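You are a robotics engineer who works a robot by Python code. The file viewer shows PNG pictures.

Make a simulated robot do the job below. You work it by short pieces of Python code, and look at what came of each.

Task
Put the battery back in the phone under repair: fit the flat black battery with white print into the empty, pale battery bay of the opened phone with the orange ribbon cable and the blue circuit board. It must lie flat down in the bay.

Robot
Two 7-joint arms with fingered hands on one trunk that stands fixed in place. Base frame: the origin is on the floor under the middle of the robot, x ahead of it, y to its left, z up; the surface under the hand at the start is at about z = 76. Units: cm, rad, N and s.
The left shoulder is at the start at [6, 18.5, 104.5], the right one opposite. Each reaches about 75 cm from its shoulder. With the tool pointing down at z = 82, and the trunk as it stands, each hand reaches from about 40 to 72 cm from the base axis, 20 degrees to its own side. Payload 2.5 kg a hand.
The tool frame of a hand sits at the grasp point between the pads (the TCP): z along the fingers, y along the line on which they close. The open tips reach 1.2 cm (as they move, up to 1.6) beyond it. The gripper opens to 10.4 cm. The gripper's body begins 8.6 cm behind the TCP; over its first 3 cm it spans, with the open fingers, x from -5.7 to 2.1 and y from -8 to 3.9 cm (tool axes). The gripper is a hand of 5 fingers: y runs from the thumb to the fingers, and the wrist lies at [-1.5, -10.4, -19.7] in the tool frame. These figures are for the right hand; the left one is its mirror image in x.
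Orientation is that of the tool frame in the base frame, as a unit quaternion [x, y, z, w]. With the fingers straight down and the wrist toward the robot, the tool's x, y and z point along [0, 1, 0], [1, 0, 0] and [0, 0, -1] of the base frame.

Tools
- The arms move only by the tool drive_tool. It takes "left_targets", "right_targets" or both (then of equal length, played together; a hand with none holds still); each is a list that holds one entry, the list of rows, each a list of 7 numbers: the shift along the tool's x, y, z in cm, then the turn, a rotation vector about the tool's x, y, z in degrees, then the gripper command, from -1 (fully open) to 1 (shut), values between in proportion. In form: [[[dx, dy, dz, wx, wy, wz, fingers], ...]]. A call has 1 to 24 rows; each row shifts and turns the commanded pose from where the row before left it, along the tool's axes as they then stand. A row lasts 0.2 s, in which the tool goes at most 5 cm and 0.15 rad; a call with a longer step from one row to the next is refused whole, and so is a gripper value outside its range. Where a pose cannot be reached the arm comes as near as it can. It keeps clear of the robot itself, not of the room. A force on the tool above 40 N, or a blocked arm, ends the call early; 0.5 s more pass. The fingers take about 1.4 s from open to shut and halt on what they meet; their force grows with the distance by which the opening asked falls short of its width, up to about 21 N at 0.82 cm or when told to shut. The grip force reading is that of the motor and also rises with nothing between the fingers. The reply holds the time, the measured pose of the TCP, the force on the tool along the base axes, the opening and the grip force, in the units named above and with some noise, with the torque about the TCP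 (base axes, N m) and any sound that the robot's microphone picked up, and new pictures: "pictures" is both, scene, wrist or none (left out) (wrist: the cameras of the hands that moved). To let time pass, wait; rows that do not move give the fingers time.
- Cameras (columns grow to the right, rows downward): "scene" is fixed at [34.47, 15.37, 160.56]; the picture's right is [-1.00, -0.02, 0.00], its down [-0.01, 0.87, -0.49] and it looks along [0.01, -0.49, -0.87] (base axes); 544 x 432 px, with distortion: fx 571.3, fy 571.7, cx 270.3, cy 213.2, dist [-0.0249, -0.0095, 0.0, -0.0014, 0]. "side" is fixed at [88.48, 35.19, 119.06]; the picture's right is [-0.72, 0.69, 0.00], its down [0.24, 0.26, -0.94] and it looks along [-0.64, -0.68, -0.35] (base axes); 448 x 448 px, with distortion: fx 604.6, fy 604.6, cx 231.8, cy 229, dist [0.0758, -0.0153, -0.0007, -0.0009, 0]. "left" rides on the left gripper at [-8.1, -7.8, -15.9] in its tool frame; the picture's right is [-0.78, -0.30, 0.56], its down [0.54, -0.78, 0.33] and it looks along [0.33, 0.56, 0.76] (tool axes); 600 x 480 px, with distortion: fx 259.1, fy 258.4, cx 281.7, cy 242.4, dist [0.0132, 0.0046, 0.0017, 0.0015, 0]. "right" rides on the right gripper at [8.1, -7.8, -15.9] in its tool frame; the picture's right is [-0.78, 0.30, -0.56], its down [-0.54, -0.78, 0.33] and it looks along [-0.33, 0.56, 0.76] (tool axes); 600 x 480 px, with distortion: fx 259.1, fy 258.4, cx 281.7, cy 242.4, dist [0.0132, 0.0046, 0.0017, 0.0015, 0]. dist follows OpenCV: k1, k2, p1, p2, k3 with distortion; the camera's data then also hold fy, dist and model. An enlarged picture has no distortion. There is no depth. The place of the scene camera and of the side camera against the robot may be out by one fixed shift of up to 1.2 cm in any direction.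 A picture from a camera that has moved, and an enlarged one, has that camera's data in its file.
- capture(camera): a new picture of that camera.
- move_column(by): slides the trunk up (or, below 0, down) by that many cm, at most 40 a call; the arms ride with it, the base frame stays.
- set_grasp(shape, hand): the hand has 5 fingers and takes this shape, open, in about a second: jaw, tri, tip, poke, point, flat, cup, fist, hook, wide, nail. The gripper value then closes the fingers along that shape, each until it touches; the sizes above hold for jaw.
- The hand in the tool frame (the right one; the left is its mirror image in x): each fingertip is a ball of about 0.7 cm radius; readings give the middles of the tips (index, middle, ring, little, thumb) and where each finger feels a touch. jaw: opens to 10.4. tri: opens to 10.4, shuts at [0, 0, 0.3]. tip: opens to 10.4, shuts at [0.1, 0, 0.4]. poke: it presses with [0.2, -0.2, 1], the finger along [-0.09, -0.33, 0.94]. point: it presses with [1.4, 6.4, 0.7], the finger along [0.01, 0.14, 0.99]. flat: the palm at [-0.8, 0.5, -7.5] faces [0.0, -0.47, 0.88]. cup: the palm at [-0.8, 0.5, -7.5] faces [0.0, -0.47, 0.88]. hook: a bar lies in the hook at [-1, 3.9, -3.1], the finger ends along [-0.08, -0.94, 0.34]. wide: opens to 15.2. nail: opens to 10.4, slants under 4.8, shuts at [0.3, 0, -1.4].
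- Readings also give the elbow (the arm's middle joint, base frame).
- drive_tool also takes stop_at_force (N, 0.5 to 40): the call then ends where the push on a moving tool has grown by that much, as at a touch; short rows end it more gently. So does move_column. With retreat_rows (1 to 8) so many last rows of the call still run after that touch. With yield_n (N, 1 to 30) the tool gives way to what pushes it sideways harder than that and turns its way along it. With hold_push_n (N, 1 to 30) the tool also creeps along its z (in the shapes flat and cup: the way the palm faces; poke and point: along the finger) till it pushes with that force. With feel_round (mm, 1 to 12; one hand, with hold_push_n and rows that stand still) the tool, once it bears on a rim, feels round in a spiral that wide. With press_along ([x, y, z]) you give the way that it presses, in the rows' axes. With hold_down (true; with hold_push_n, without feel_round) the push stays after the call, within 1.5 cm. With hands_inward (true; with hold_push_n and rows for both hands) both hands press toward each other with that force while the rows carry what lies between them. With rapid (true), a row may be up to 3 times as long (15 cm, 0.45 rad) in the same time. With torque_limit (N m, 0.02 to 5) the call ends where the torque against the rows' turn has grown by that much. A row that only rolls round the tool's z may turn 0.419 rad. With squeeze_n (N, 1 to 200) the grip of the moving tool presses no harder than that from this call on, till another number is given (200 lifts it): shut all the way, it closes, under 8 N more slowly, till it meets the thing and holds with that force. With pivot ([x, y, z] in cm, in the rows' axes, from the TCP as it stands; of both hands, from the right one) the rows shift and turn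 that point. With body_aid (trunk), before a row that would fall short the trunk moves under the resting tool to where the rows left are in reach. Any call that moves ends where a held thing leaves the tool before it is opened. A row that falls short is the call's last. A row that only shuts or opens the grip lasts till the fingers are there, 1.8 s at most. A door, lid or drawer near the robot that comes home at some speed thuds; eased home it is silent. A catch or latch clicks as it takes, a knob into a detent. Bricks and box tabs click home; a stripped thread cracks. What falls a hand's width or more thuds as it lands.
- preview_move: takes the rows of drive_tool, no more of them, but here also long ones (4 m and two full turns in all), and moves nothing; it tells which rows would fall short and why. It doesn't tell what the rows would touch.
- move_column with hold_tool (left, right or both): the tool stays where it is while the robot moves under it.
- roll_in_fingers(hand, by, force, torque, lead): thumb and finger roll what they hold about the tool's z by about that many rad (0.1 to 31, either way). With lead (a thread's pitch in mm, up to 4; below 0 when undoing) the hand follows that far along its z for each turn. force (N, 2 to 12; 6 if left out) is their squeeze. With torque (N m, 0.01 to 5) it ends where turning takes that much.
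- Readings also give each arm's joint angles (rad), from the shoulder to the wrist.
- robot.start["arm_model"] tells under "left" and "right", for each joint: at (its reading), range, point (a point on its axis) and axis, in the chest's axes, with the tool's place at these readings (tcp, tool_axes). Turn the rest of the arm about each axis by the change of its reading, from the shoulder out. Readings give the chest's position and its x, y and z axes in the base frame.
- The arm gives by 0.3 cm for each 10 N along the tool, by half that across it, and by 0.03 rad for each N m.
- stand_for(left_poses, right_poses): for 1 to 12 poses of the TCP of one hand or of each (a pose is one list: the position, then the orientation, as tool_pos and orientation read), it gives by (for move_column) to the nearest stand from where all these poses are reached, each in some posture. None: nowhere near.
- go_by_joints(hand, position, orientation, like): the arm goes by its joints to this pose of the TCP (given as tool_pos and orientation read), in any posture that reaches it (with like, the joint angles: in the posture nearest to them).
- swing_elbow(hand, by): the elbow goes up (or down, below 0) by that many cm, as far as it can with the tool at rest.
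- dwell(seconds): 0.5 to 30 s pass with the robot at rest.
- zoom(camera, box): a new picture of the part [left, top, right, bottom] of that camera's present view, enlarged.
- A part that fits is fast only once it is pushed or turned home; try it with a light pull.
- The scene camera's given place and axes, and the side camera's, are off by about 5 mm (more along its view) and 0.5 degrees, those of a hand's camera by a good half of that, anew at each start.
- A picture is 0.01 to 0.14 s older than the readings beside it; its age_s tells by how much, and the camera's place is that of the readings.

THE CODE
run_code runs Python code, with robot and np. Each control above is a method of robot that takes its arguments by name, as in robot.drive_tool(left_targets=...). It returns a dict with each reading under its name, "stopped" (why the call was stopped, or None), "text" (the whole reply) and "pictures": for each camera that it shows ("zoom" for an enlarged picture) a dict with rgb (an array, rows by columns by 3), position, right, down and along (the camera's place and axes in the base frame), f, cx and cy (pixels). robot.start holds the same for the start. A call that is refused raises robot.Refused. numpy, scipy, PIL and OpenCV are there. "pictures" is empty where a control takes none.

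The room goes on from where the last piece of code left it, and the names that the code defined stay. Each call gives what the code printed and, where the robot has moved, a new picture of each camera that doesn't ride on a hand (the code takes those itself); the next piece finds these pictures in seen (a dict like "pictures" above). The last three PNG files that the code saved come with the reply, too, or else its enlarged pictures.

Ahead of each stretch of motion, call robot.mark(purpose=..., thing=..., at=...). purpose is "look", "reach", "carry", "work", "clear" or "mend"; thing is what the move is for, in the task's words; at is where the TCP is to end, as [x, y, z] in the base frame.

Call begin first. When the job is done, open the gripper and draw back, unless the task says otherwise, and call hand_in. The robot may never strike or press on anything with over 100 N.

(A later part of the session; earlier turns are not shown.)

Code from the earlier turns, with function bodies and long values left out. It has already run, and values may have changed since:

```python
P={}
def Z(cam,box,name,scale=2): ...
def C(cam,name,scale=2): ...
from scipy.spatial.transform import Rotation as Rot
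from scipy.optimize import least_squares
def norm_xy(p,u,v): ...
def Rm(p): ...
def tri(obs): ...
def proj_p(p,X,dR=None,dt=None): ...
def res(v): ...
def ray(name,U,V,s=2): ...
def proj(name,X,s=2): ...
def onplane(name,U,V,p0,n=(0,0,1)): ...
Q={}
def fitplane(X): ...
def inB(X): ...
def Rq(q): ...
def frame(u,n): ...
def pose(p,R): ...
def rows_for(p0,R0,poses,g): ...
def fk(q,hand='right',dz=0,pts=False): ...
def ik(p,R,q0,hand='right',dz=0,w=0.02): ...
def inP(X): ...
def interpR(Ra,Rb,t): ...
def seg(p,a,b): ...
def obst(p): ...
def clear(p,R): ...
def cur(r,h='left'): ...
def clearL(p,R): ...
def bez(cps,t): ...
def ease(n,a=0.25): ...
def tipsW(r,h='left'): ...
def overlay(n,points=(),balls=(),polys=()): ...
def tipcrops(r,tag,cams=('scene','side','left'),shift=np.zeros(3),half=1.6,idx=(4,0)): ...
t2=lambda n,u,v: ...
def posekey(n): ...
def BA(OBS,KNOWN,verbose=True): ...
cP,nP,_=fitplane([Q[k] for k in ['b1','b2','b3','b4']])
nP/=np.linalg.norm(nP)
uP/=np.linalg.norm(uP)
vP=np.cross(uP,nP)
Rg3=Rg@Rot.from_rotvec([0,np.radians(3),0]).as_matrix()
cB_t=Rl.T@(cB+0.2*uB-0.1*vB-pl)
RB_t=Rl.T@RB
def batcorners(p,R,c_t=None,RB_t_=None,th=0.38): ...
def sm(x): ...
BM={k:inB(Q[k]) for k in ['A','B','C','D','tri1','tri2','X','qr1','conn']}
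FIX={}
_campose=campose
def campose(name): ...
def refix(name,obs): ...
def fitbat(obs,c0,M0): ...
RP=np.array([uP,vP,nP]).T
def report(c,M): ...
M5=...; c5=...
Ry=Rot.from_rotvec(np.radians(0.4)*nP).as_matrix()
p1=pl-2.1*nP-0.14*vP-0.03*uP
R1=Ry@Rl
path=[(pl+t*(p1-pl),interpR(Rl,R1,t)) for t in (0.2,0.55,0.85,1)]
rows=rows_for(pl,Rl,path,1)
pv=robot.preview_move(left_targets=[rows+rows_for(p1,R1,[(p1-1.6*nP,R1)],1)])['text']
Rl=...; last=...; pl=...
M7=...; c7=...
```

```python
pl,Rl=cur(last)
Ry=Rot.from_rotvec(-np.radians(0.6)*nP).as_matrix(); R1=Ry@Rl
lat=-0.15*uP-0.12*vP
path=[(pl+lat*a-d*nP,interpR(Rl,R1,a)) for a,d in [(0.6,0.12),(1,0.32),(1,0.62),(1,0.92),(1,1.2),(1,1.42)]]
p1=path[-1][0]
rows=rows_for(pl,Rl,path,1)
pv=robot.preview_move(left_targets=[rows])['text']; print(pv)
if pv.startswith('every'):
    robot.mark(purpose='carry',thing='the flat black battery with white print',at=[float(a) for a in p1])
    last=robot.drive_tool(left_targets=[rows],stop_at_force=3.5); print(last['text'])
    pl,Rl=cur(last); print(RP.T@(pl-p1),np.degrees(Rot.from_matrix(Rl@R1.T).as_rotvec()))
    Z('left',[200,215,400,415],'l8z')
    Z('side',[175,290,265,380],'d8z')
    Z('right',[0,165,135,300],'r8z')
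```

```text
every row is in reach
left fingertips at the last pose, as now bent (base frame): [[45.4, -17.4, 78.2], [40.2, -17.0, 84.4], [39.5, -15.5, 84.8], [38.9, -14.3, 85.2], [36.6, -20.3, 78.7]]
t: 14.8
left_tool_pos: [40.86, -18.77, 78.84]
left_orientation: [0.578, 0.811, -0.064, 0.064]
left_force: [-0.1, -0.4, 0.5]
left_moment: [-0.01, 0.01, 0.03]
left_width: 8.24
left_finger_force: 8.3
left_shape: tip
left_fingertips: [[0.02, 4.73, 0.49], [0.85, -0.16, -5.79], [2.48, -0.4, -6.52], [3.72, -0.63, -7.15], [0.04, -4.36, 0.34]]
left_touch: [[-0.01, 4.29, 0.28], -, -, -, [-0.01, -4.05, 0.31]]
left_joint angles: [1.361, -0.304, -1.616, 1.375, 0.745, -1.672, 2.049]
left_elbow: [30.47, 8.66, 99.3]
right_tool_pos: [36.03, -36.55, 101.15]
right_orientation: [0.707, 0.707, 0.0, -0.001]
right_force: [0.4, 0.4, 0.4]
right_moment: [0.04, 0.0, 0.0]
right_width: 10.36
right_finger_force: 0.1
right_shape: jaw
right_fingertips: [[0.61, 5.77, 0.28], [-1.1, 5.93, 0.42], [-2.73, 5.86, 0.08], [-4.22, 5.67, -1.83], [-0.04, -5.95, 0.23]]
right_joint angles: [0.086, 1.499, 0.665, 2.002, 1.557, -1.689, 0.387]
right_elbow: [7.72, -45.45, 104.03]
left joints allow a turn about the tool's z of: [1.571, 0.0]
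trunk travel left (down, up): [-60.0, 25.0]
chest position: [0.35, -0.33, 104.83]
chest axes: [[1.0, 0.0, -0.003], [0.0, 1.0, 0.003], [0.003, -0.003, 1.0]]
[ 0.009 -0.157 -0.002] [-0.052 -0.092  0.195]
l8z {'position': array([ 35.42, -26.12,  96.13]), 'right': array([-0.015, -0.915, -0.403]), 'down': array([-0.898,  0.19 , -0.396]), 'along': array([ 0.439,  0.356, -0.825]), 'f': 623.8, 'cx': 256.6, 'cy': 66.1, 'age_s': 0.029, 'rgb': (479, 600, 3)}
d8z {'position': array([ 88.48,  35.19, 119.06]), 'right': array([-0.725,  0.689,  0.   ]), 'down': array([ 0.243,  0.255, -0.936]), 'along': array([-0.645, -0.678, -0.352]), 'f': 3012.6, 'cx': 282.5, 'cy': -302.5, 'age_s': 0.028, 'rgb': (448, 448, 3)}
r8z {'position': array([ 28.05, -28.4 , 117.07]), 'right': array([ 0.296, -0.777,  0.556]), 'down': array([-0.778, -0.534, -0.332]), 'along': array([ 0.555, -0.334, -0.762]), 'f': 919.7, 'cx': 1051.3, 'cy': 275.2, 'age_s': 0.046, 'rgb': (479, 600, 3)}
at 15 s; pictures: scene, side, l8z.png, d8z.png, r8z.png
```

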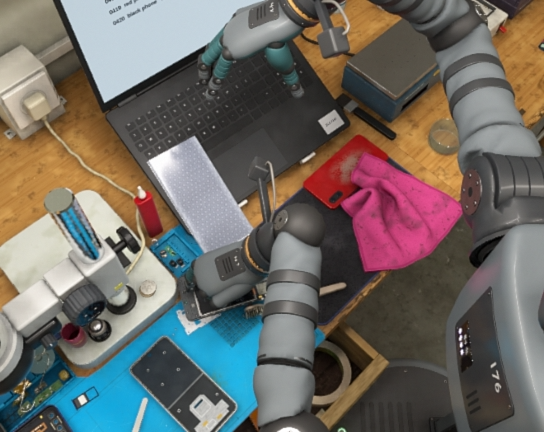

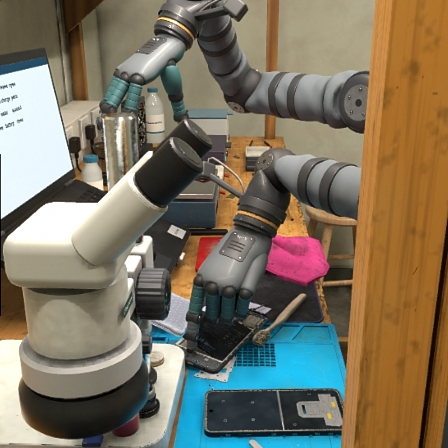

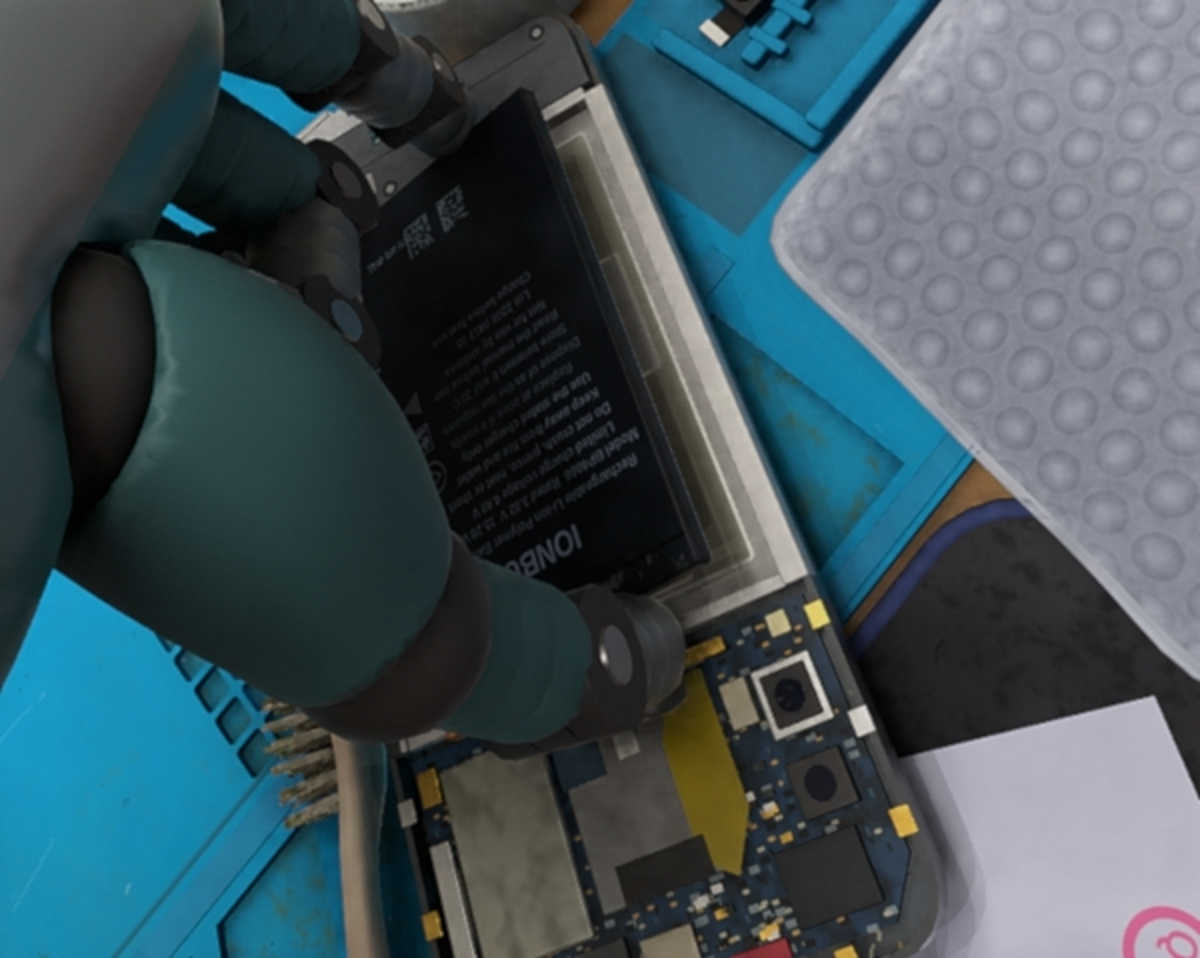

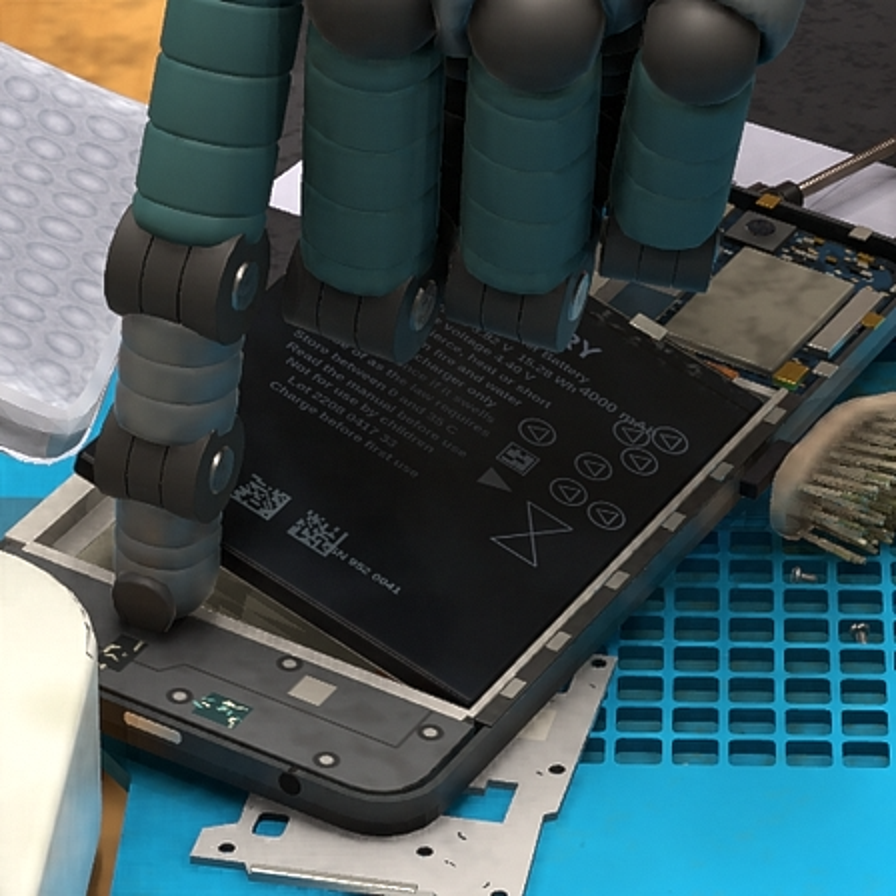

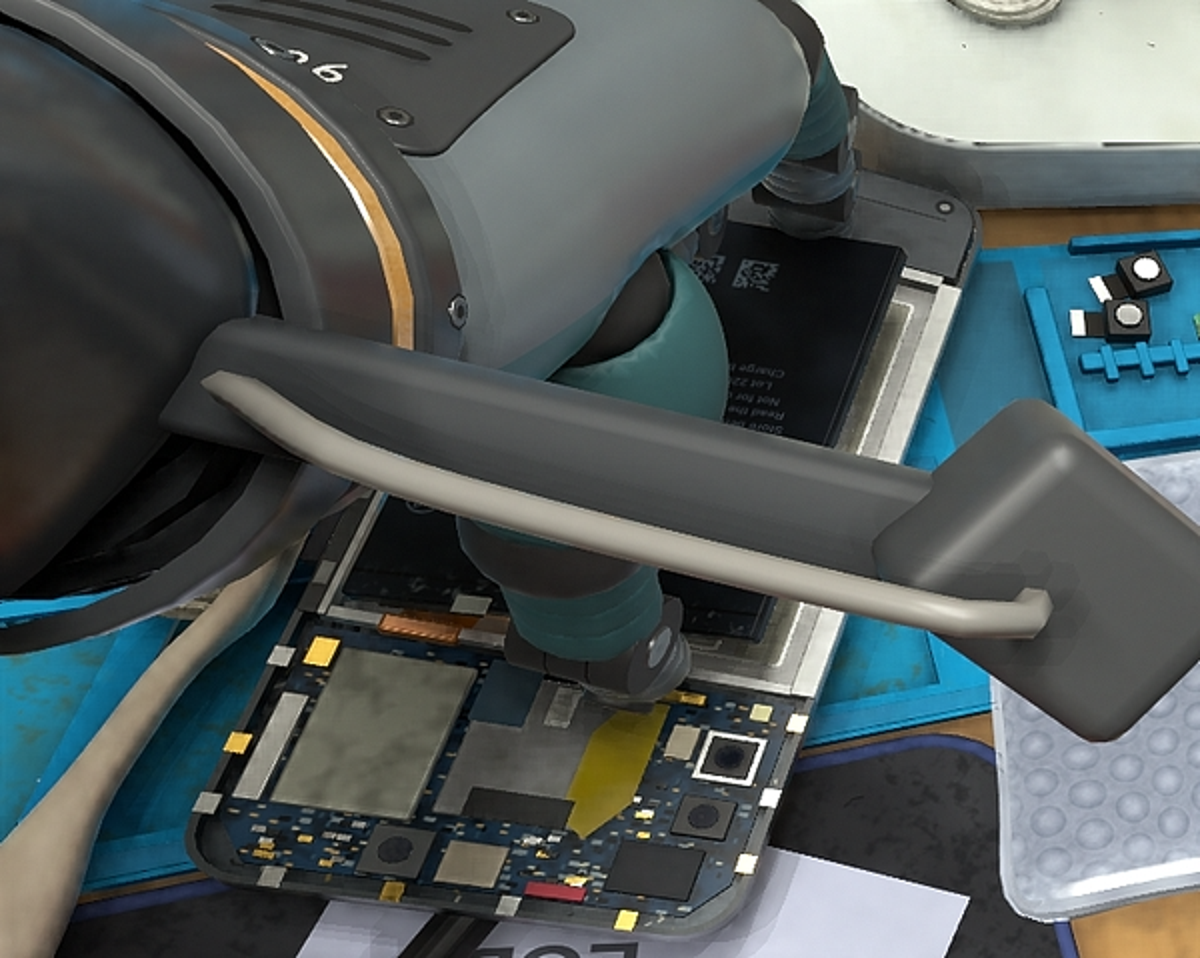

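```python
FIX['d8z']=FIX['d7z']; FIX['r8z']=FIX['r7z']; FIX['l8z']=FIX['l7z']
PM={k:inP(Q[k]) for k in ['p1','p2','p3','p4','p5','cam1','cam3','b1','b2','b3','b4','dot','arrow']}
def fitph(obs):
    def f(x):
        M=Rot.from_rotvec(x[:3]).as_matrix()@RP; c=cP+x[3:]
        return np.concatenate([proj(n,c+M@PM[k])-uv for n,o in obs.items() for k,uv in o.items()])
    s=least_squares(f,np.zeros(6),loss='soft_l1',f_scale=2); print('phone rot',np.degrees(s.x[:3]),'shift',s.x[3:],np.round(s.fun))
    return cP+s.x[3:],Rot.from_rotvec(s.x[:3]).as_matrix()@RP
cP8,RP8=fitph({'d8z':{'p2':(179,695),'p3':(289,663),'p4':(326,759),'p5':(430,732),'cam3':(760,226)},'r8z':{'p1':(945,207),'cam1':(730,757),'cam3':(393,850)},'l8z':{'p1':(535,32),'cam1':(790,694),'p3':(390,188)}})
c8,M8=fitbat({'l8z':{'D':(520,90),'A':(695,563),'qr1':(451,209)},
 'd8z':{'B':(768,400),'C':(471,703),'tri1':(537,432),'tri2':(606,515),'X':(531,534),'qr1':(260,497),'conn':(649,326)},
 'r8z':{'D':(896,247),'A':(753,641),'qr1':(755,274),'conn':(471,604)}},c7-1.4*nP,M7)
def rel(c,M,cp_,Rp_):
    Ml=Rp_.T@M
    print('centre',Rp_.T@(c-cp_),'tilt %.1f yaw %.2f roll %.2f'%(np.degrees(np.arctan2(Ml[2,1],Ml[1,1])),np.degrees(np.arctan2(Ml[1,0],Ml[0,0])),np.degrees(np.arcsin(Ml[2,0]))))
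    for k,(a,b) in zip('ABCD',[(-1,1),(-1,-1),(1,-1),(1,1)]):
        print(k,Rp_.T@(c+M@[a*4.135,b*3.03,0]-cp_),Rp_.T@(c+M@[a*4.135,b*3.03,-0.38]-cp_))
rel(c8,M8,cP8,RP8)
print([RP8.T@(t-cP8) for t in tipsW(last)[[0,4]]])
```

```text
phone rot [-2.166 -1.495 -0.073] shift [-0.043  0.081  0.056] [ 0.  1.  1. -1.  1.  0. -0.  0.  0. -0. -1. -0. -2. -0. -0.  1.  1. -2.  1. -1.  0. -1.]
res [ 0. -3.  4. -1.  1. -2. -7. -1.  1.  1.  0.  0.  1.  0.  1. -1.  1. -1.  0.  2.  3. -0. -6. -2. -0.  1. -3.  1.]
centre in bay frame [ 0.004 -0.398  0.835] tilt 15.7 yaw 0.24 roll 0.59
A [-4.152  2.501  1.614] [-4.148  2.604  1.248]
B [-4.11  -3.332 -0.028] [-4.107 -3.229 -0.394]
C [ 4.16  -3.297  0.057] [ 4.163 -3.194 -0.309]
D [4.118 2.536 1.699] [4.121 2.639 1.333]
centre [ 0.03  -0.277  0.787] tilt 13.2 yaw 0.06 roll -0.14
A [-4.107  2.669  1.49 ] [-4.108  2.756  1.12 ]
B [-4.104 -3.231  0.106] [-4.105 -3.144 -0.264]
C [ 4.166 -3.222  0.085] [ 4.165 -3.135 -0.285]
D [4.163 2.678 1.469] [4.162 2.765 1.099]
[array([4.635, 0.888, 0.805]), array([-4.453,  0.961,  1.044])]
at 15 s; pictures: none, as the robot has not moved
```

```python
robot.mark(purpose='clear',thing='the flat black battery with white print',at=[float(a) for a in pl])
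last=robot.drive_tool(left_targets=[[[0,0,0,0,0,0,-0.85]]]); print(last['text'])
Z('left',[200,215,400,415],'l9z')
Z('side',[175,290,265,380],'d9z')
Z('right',[0,165,135,300],'r9z')
```

```text
t: 16.3
left_tool_pos: [40.87, -18.76, 78.8]
left_orientation: [0.578, 0.811, -0.064, 0.064]
left_force: [-0.4, 0.7, 0.3]
left_mean force: [0.13, -0.02, -0.14]
left_moment: [0.02, 0.02, -0.02]
left_width: 9.53
left_finger_force: 0.0
left_shape: tip
left_fingertips: [[0.04, 5.49, 0.35], [0.87, -0.38, -4.86], [2.45, -0.63, -5.78], [3.71, -0.75, -6.44], [-0.04, -5.63, 0.34]]
left_joint angles: [1.36, -0.304, -1.616, 1.375, 0.744, -1.672, 2.049]
left_elbow: [30.47, 8.66, 99.3]
right_tool_pos: [36.03, -36.55, 101.16]
right_orientation: [0.707, 0.707, 0.0, -0.001]
right_force: [-0.7, -0.6, -0.1]
right_mean force: [0.03, -0.03, 0.16]
right_moment: [-0.02, 0.02, -0.01]
right_width: 10.36
right_finger_force: 0.1
right_shape: jaw
right_fingertips: [[0.61, 5.77, 0.28], [-1.1, 5.93, 0.42], [-2.73, 5.86, 0.08], [-4.22, 5.67, -1.83], [-0.04, -5.95, 0.23]]
right_joint angles: [0.086, 1.499, 0.665, 2.002, 1.557, -1.688, 0.387]
right_elbow: [7.72, -45.45, 104.03]
left joints allow a turn about the tool's z of: [1.571, 0.0]
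trunk travel left (down, up): [-60.0, 25.0]
chest position: [0.35, -0.32, 104.83]
chest axes: [[1.0, 0.0, -0.0029], [0.0, 1.0, 0.0029], [0.0029, -0.0029, 1.0]]
l9z {'position': array([ 35.43, -26.1 ,  96.09]), 'right': array([-0.015, -0.915, -0.403]), 'down': array([-0.899,  0.189, -0.396]), 'along': array([ 0.439,  0.356, -0.825]), 'f': 623.8, 'cx': 256.6, 'cy': 66.1, 'age_s': 0.036, 'rgb': (479, 600, 3)}
d9z {'position': array([ 88.48,  35.19, 119.06]), 'right': array([-0.725,  0.689,  0.   ]), 'down': array([ 0.243,  0.255, -0.936]), 'along': array([-0.645, -0.678, -0.352]), 'f': 3012.6, 'cx': 282.5, 'cy': -302.5, 'age_s': 0.035, 'rgb': (448, 448, 3)}
r9z {'position': array([ 28.04, -28.39, 117.08]), 'right': array([ 0.296, -0.777,  0.556]), 'down': array([-0.778, -0.534, -0.332]), 'along': array([ 0.555, -0.334, -0.762]), 'f': 919.7, 'cx': 1051.3, 'cy': 275.2, 'age_s': 0.052, 'rgb': (479, 600, 3)}
at 16 s; pictures: scene, side, l9z.png, d9z.png, r9z.png
```

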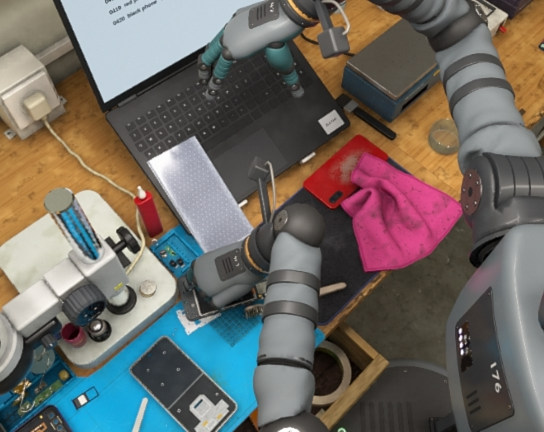

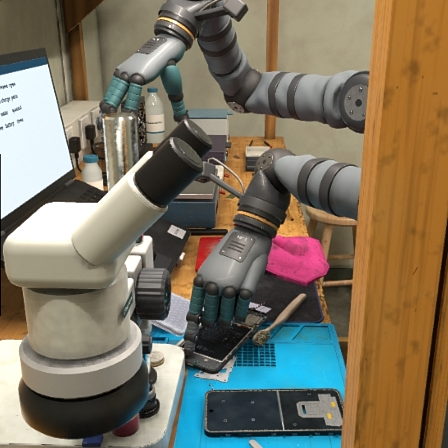

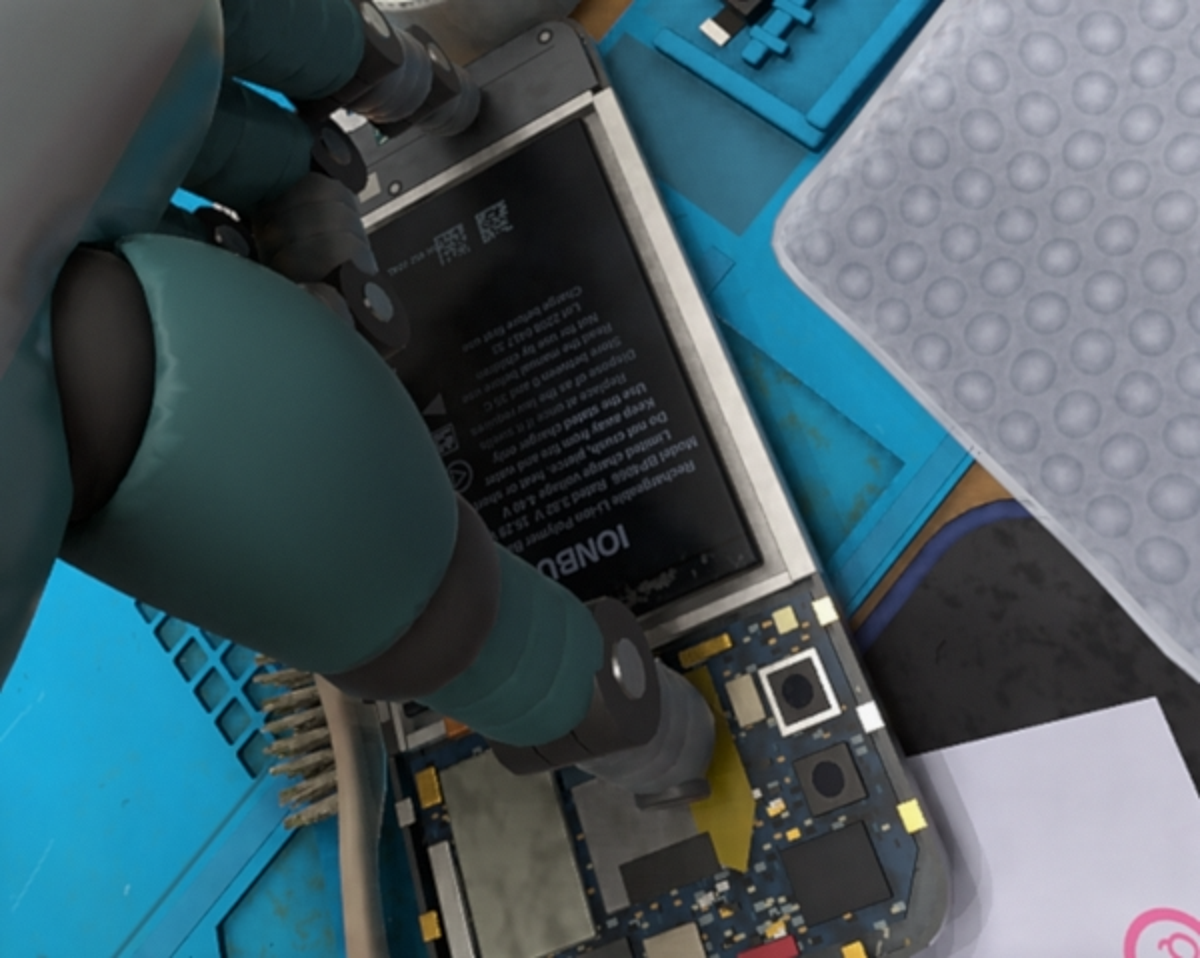

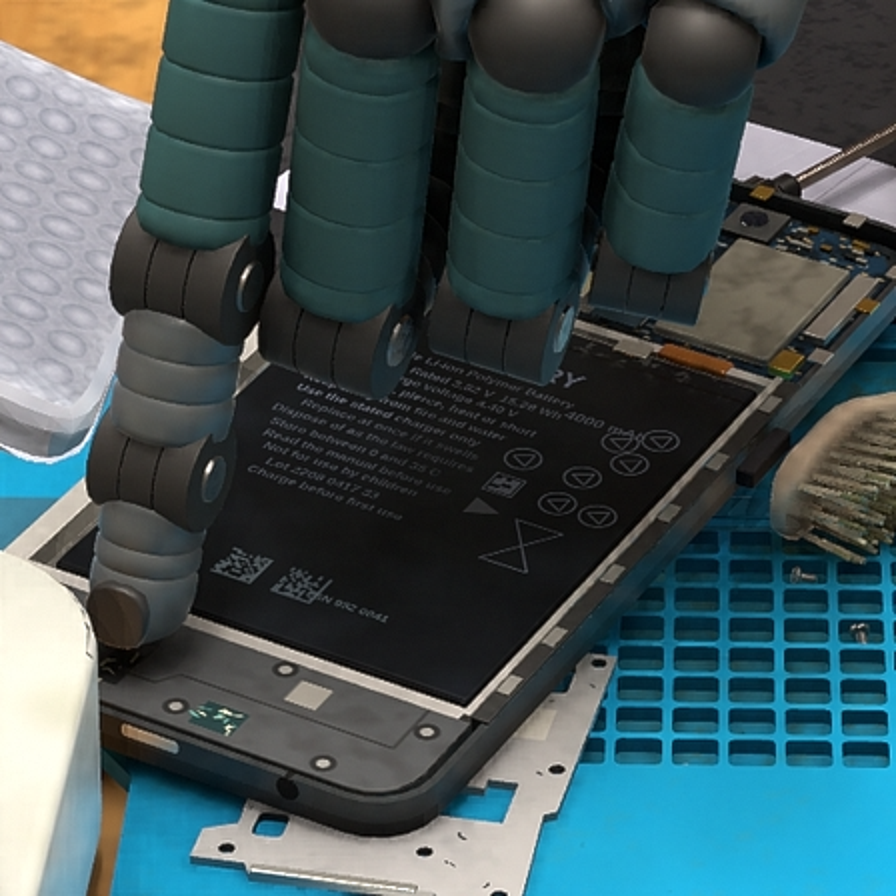

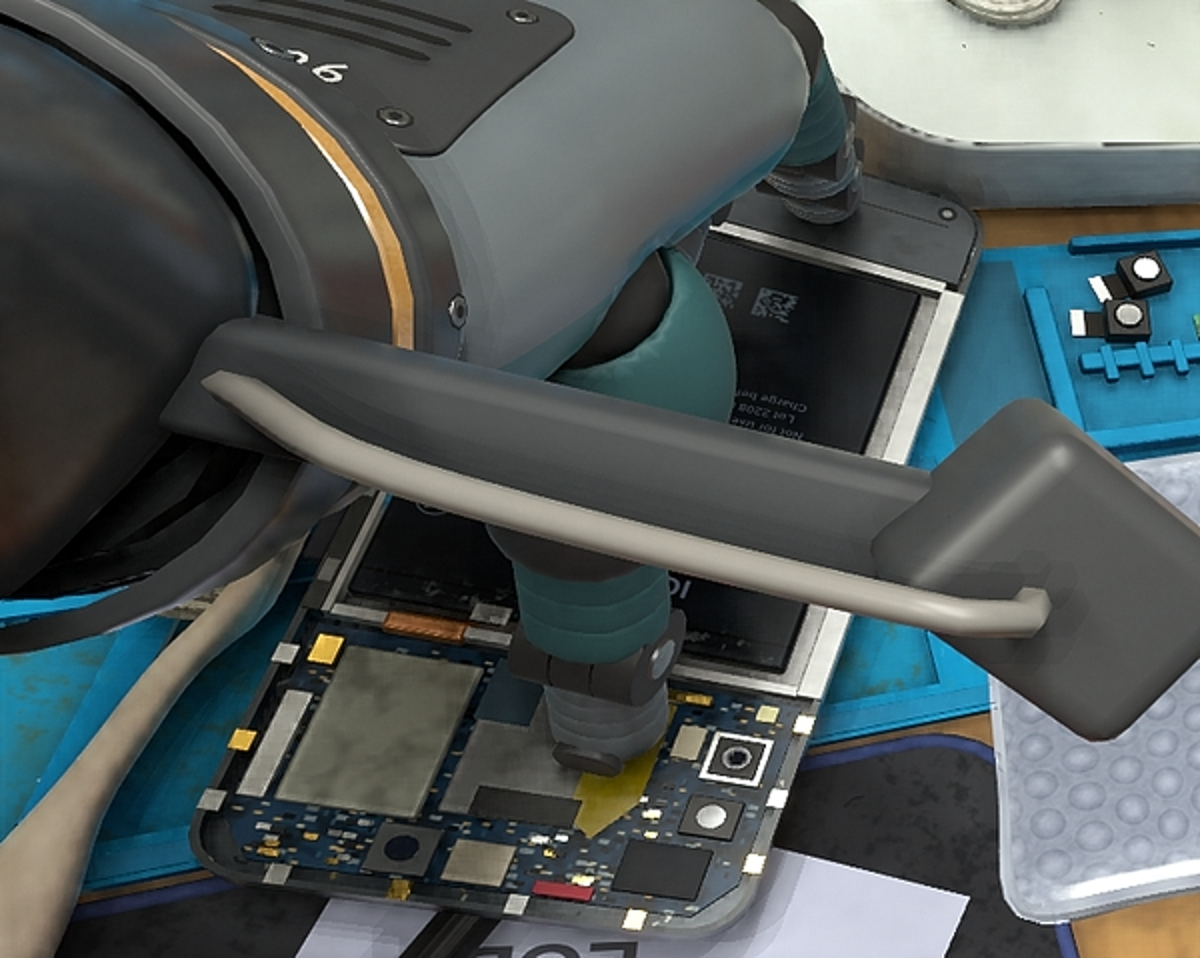

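```python
FIX['d9z']=FIX['d7z']; FIX['r9z']=FIX['r7z']; FIX['l9z']=FIX['l7z']
cP9,RP9=fitph({'d9z':{'p2':(175,706),'p3':(285,669),'p4':(322,763),'p5':(427,731),'cam3':(754,218)},'r9z':{'p1':(947,213),'cam1':(736,758),'cam3':(402,848)},'l9z':{'p1':(544,36),'cam1':(797,691),'p3':(394,187)}})
c9,M9=fitbat({'l9z':{'D':(578,117),'A':(758,563),'qr1':(493,221),'tri1':(458,477)},
 'd9z':{'tri1':(522,459),'tri2':(596,516),'X':(521,546),'qr1':(241,565),'conn':(634,349)},
 'r9z':{'D':(918,293),'A':(785,672),'B':(347,591),'qr1':(774,305),'conn':(489,612)}},cP,RP)
rel(c9,M9,cP9,RP9)
pl,Rl=cur(last)
pend=np.array([41.5,-7.5,92.]); Rend=interpR(Rl,Rg3,0.15)
path=[(bez([pl,pl+[0,0.6,7],pend],t),interpR(Rl,Rend,t*t)) for t in ease(10,0.3)]
for p,R in path: print(np.round(p,1),clearL(p,R))
rows=rows_for(pl,Rl,path,[-0.85]*3+[-1]*7)
print(robot.preview_move(left_targets=[rows])['text'])
```

```text
phone rot [0.176 0.235 0.031] shift [-0.003  0.029 -0.01 ] [ 1.  0.  1. -0.  1. -0. -1.  0.  0. -0.  0.  0. -0. -1. -2.  1.  1. -2.  2. -2.  1. -1.]
res [ 0. -1. -0. -0.  2. -1.  2. -1.  1. -0.  1. -0.  1. -1.  1.  0.  0.  0. -1.  0. -8. -2.  3. -2.  0.  0.  0.  3.]
centre in bay frame [ 0.034 -0.185  0.027] tilt -1.2 yaw -0.07 roll -0.34
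A [-4.098  2.85  -0.011] [-4.1    2.842 -0.391]
B [-4.104 -3.209  0.115] [-4.107 -3.217 -0.265]
C [ 4.165 -3.219  0.066] [ 4.163 -3.227 -0.314]
D [ 4.172  2.84  -0.061] [ 4.17   2.832 -0.441]
centre [ 0.027 -0.155  0.035] tilt -1.0 yaw -0.02 roll -0.18
A [-4.107  2.876 -0.003] [-4.108  2.869 -0.383]
B [-4.109 -3.183  0.098] [-4.11  -3.19  -0.282]
C [ 4.161 -3.187  0.073] [ 4.16  -3.193 -0.307]
D [ 4.163  2.873 -0.028] [ 4.162  2.866 -0.408]
[ 40.9 -18.7  79.3] {'column': 6.5, 'holder': 6.5, 'clamp': 7.3, 'focus': 11.3, 'bottle': 10.5, 'table': 0.8}
[ 40.9 -18.5  80.3] {'column': 6.5, 'holder': 6.0, 'clamp': 6.7, 'focus': 10.8, 'bottle': 10.7, 'table': 1.9}
[ 40.9 -17.9  82. ] {'column': 6.4, 'holder': 5.3, 'clamp': 6.0, 'focus': 10.1, 'bottle': 11.2, 'table': 3.5}
[ 41.  -17.   83.8] {'column': 6.4, 'holder': 4.8, 'clamp': 5.7, 'focus': 9.2, 'bottle': 12.0, 'table': 5.4}
[ 41.  -15.6  85.6] {'column': 6.5, 'holder': 4.6, 'clamp': 5.6, 'focus': 7.9, 'bottle': 13.3, 'table': 7.2}
[ 41.1 -14.   87.4] {'column': 6.9, 'holder': 5.1, 'clamp': 6.1, 'focus': 6.7, 'bottle': 14.9, 'table': 9.0}
[ 41.2 -11.9  89.1] {'column': 7.8, 'holder': 6.4, 'clamp': 7.5, 'focus': 6.2, 'bottle': 16.8, 'table': 10.7}
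[41.4 -9.7 90.6] {'column': 9.0, 'holder': 8.0, 'clamp': 9.2, 'focus': 6.2, 'bottle': 18.9, 'table': 12.3}
[41.5 -8.2 91.6] {'column': 10.1, 'holder': 9.1, 'clamp': 10.4, 'focus': 6.8, 'bottle': 20.5, 'table': 13.3}
[41.5 -7.5 92. ] {'column': 10.6, 'holder': 9.6, 'clamp': 11.0, 'focus': 7.2, 'bottle': 21.2, 'table': 13.7}
every row is in reach
left fingertips at the last pose, as now bent (base frame): [[46.7, -5.6, 91.7], [40.4, -5.6, 96.4], [39.5, -4.0, 96.9], [38.8, -2.9, 97.1], [36.4, -9.8, 91.8]]
at 16 s; pictures: scene, side
```

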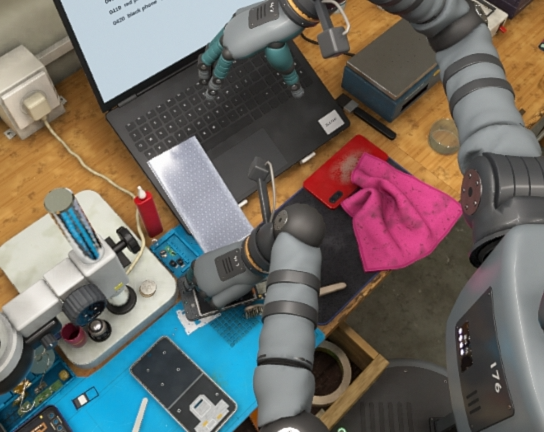

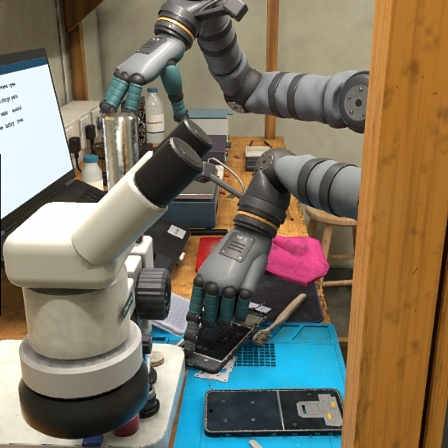

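```python
pend=np.array([41.5,-1.0,93.]); Rend=interpR(Rl,Rg3,0.15)
path=[(bez([pl,pl+[0,0.6,8],pend],t),interpR(Rl,Rend,t*t)) for t in ease(12,0.3)]
print(min(min(v for k,v in clearL(p,R).items() if k!='table') for p,R in path))
rows=rows_for(pl,Rl,path,[-0.85]*3+[-1]*9)
pv=robot.preview_move(left_targets=[rows])['text']; print(pv)
if pv.startswith('every'):
    robot.mark(purpose='clear',thing='the flat black battery with white print',at=[float(a) for a in pend])
    last=robot.drive_tool(left_targets=[rows]); print(last['text'])
    Z('scene',[170,240,300,330],'s10z')
    Z('side',[175,290,265,380],'d10z')
    Z('right',[20,175,130,280],'r10z')
```

```text
4.9
every row is in reach
left fingertips at the last pose, as now bent (base frame): [[46.7, 0.9, 92.7], [40.4, 0.9, 97.4], [39.5, 2.5, 97.9], [38.9, 3.6, 98.1], [36.4, -3.2, 92.8]]
t: 19.3
left_tool_pos: [41.69, -1.24, 93.0]
left_orientation: [0.552, 0.82, -0.087, 0.119]
left_force: [-0.5, -0.1, 0.9]
left_moment: [-0.01, -0.02, 0.02]
left_width: 9.91
left_finger_force: 0.0
left_shape: tip
left_fingertips: [[0.05, 5.87, 0.21], [0.95, -0.32, -4.67], [2.47, -0.71, -5.52], [3.56, -0.87, -6.24], [-0.03, -5.99, 0.17]]
left_joint angles: [1.742, 0.398, -1.445, 2.108, 1.112, -1.742, 2.124]
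left_elbow: [31.09, 27.3, 109.24]
right_tool_pos: [36.04, -36.54, 101.15]
right_orientation: [0.707, 0.707, 0.0, -0.001]
right_force: [-0.4, -0.2, -0.1]
right_moment: [0.0, 0.02, 0.03]
right_width: 10.36
right_finger_force: 0.2
right_shape: jaw
right_fingertips: [[0.61, 5.77, 0.28], [-1.1, 5.93, 0.42], [-2.73, 5.86, 0.08], [-4.22, 5.67, -1.83], [-0.04, -5.95, 0.23]]
right_joint angles: [0.087, 1.501, 0.665, 1.995, 1.56, -1.689, 0.382]
right_elbow: [7.61, -45.36, 104.17]
left joints allow a turn about the tool's z of: [4.538, -1.222]
trunk travel left (down, up): [-60.0, 25.0]
chest position: [0.34, -0.25, 104.55]
chest axes: [[1.0, 0.0, -0.0029], [0.0, 1.0, 0.0017], [0.0029, -0.0017, 1.0]]
s10z {'position': array([ 34.47,  15.37, 160.56]), 'right': array([-1.   , -0.016,  0.   ]), 'down': array([-0.014,  0.873, -0.487]), 'along': array([ 0.008, -0.487, -0.874]), 'f': 2387.0, 'cx': 419.3, 'cy': -82.6, 'age_s': 0.039, 'rgb': (435, 544, 3)}
d10z {'position': array([ 88.48,  35.19, 119.06]), 'right': array([-0.725,  0.689,  0.   ]), 'down': array([ 0.243,  0.255, -0.936]), 'along': array([-0.645, -0.678, -0.352]), 'f': 3012.6, 'cx': 282.5, 'cy': -302.5, 'age_s': 0.031, 'rgb': (448, 448, 3)}
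r10z {'position': array([ 28.05, -28.4 , 117.08]), 'right': array([ 0.296, -0.777,  0.555]), 'down': array([-0.778, -0.534, -0.332]), 'along': array([ 0.554, -0.333, -0.763]), 'f': 1182.4, 'cx': 1234.6, 'cy': 308.0, 'age_s': 0.048, 'rgb': (479, 600, 3)}
at 19 s; pictures: scene, side, s10z.png, d10z.png, r10z.png
```

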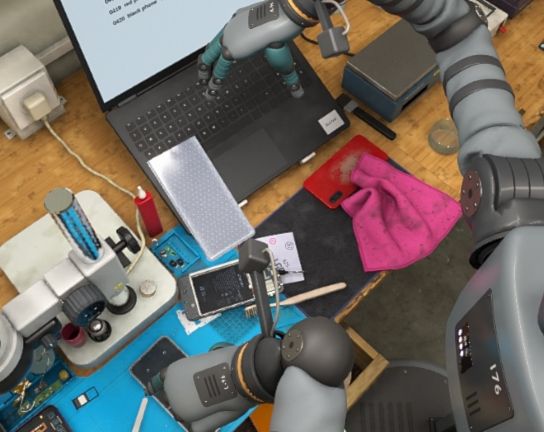

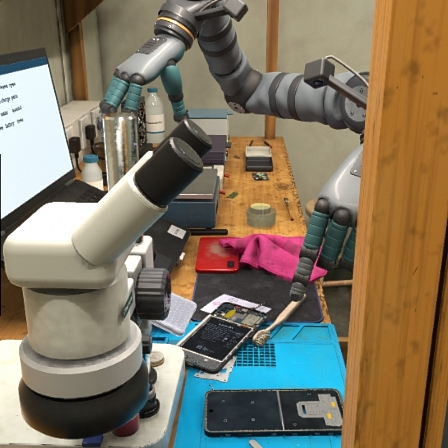

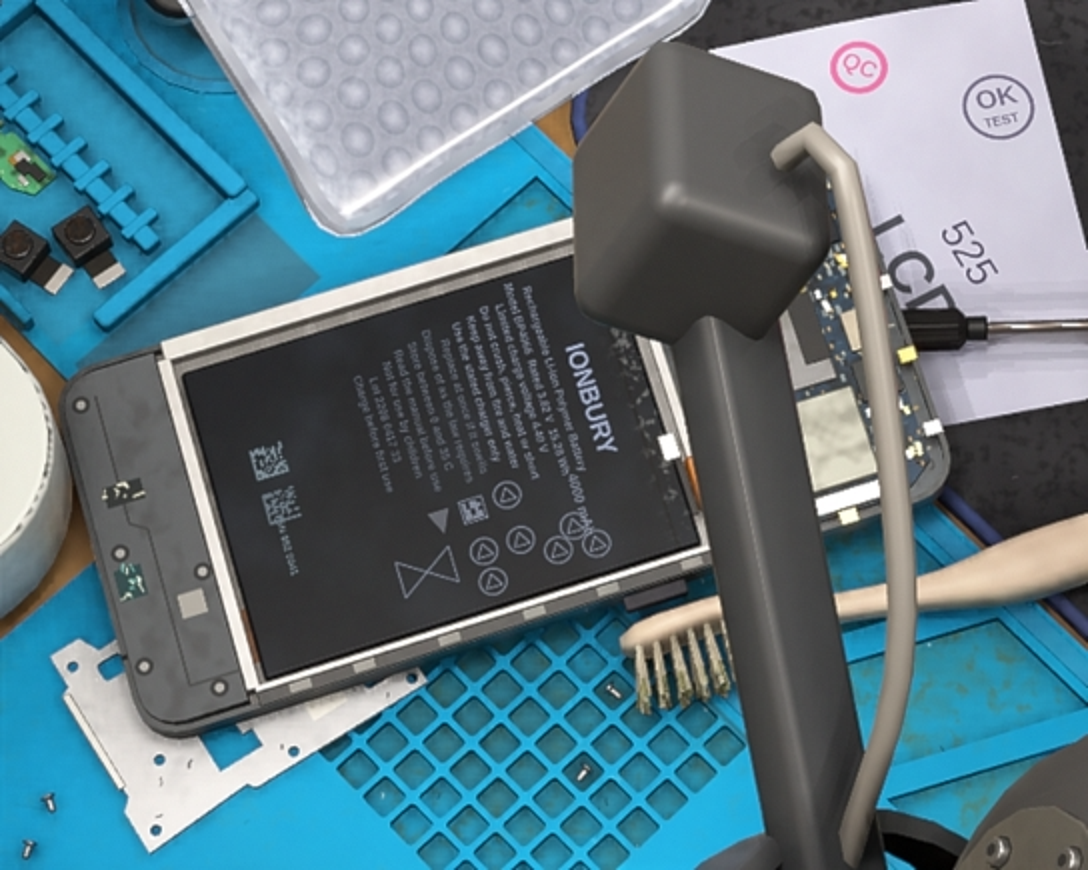

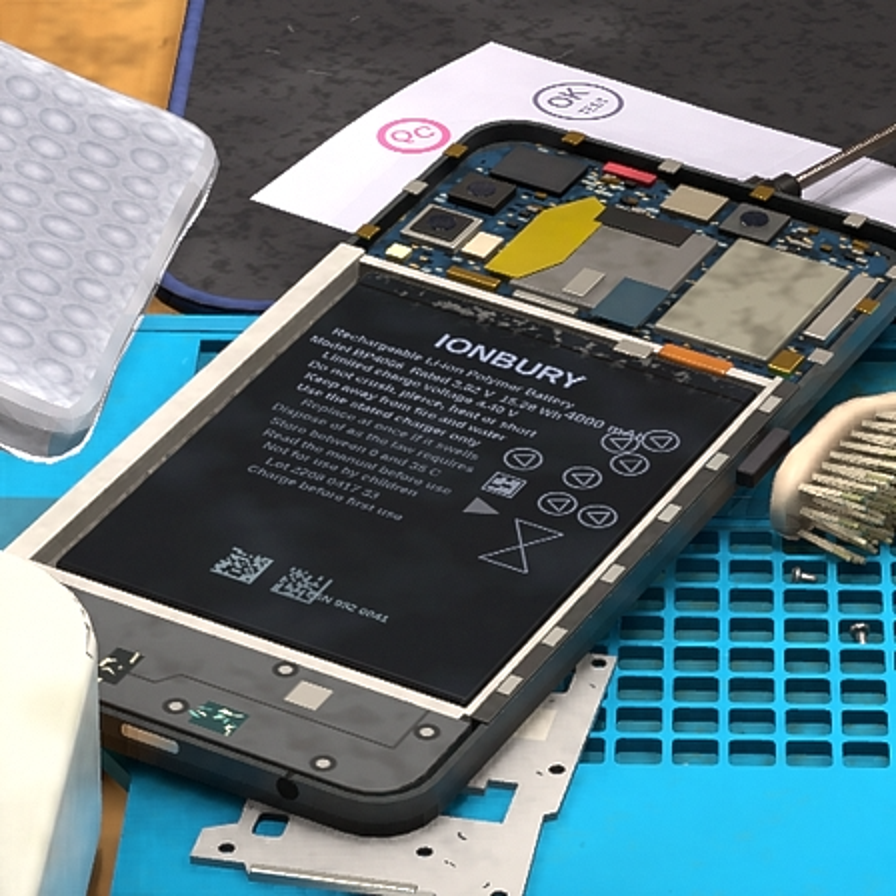

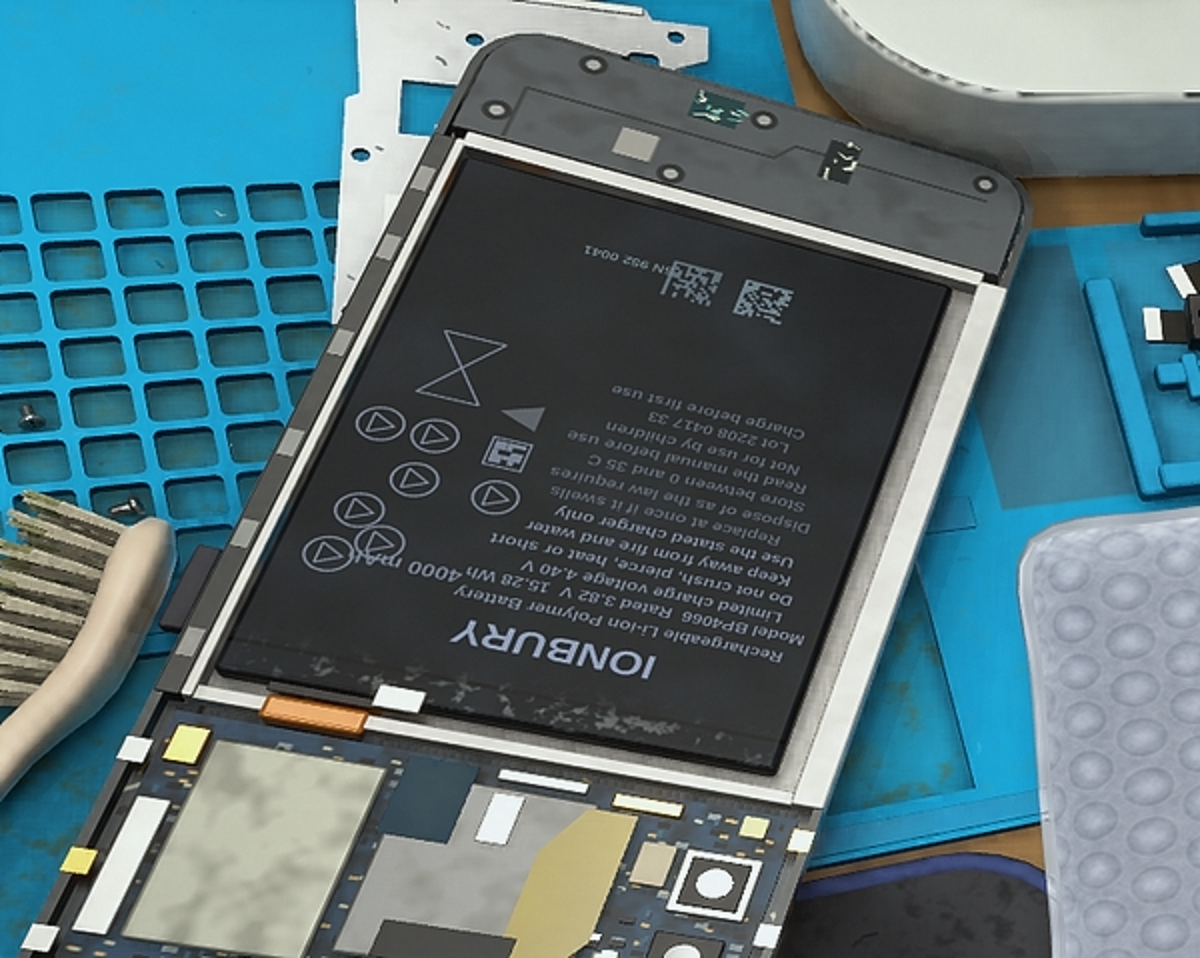

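```python
FIX['d10z']=FIX['d7z']
refix('r10z',{'h1':(676,37),'h2':(475,39),'h4':(360,154)})
refix('s10z',{'h1':(73,666),'h2':(160,759),'h3':(156,830),'h4':(293,751),'QC':(859,67),'OK':(997,106)})
cPf,RPf=fitph({'d10z':{'p2':(175,706),'p3':(285,669),'p4':(322,763),'p5':(427,731),'cam3':(754,218)},'r10z':{'p1':(986,184),'p2':(764,120),'p3':(670,173),'p4':(593,64),'p5':(497,109),'cam1':(714,883)},'s10z':{'p1':(80,405),'p2':(120,553),'p3':(202,571),'p4':(144,666),'p5':(219,687)}})
for k,o in {'tri1':[('s10z',507,494),('d10z',522,459),('r10z',496,497)],'tri2':[('s10z',492,581),('d10z',596,516),('r10z',381,423)],'X':[('s10z',427,572),('d10z',521,546),('r10z',461,367)],'qr1':[('s10z',268,461),('d10z',241,565),('r10z',764,301)],
 'D':[('s10z',184,374),('r10z',949,288)],'C':[('s10z',266,676),('r10z',467,157),('d10z',463,703)],'A':[('r10z',771,772),('d10z',364,270)],'B':[('r10z',217,668),('d10z',757,389)]}.items():
    X,e=tri(o); print(k,RPf.T@(X-cPf),e)
print('bay floor',[inP(Q[k])[2].round(2) for k in ['f1','f2','f3','f4','dot','arrow']])
```

```text
r10z fix [-0.004 -0.006  0.029] [ 0.001 -0.003 -0.003] [ 0.2  0.1 -0.9 -0.4  0.7  0.3]
s10z fix [ 0.     0.    -0.005] [0.001 0.013 0.025] [ 0.1 -0.1 -0.6  0.7 -0.2 -0.5  0.4  0.  -0.6 -0.3  0.8  0.1]
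phone rot [0.219 0.234 0.01 ] shift [0.023 0.053 0.007] [-0.  1.  0. -0.  1. -0. -1.  1.  0.  0. -1.  0.  0. -1.  0. -0. -0. -0. -0. -0.  0. -1.  2. -0.  0. -0.  1. -0.  0. -0.  0. -1.]
tri1 [-0.961 -1.233  0.107] [0.007 0.004 0.004]
tri2 [-0.248 -2.733  0.117] [0.014 0.009 0.009]
X [ 0.841 -2.197  0.108] [0.011 0.007 0.005]
qr1 [3.045 0.763 0.094] [0.017 0.011 0.012]
D [ 4.11   2.91  -0.001] [0.002 0.002]
C [ 4.142 -3.16   0.041] [0.01  0.018 0.009]
A [-4.106  2.95   0.076] [0.058 0.058]
B [-4.09  -3.181  0.102] [0.017 0.017]
bay floor [np.float64(-0.3), np.float64(-0.26), np.float64(-0.33), np.float64(-0.28), np.float64(-0.28), np.float64(-0.23)]
at 19 s; pictures: none, as the robot has not moved
```

Request:
hand_in()

```text
Handed in.
```

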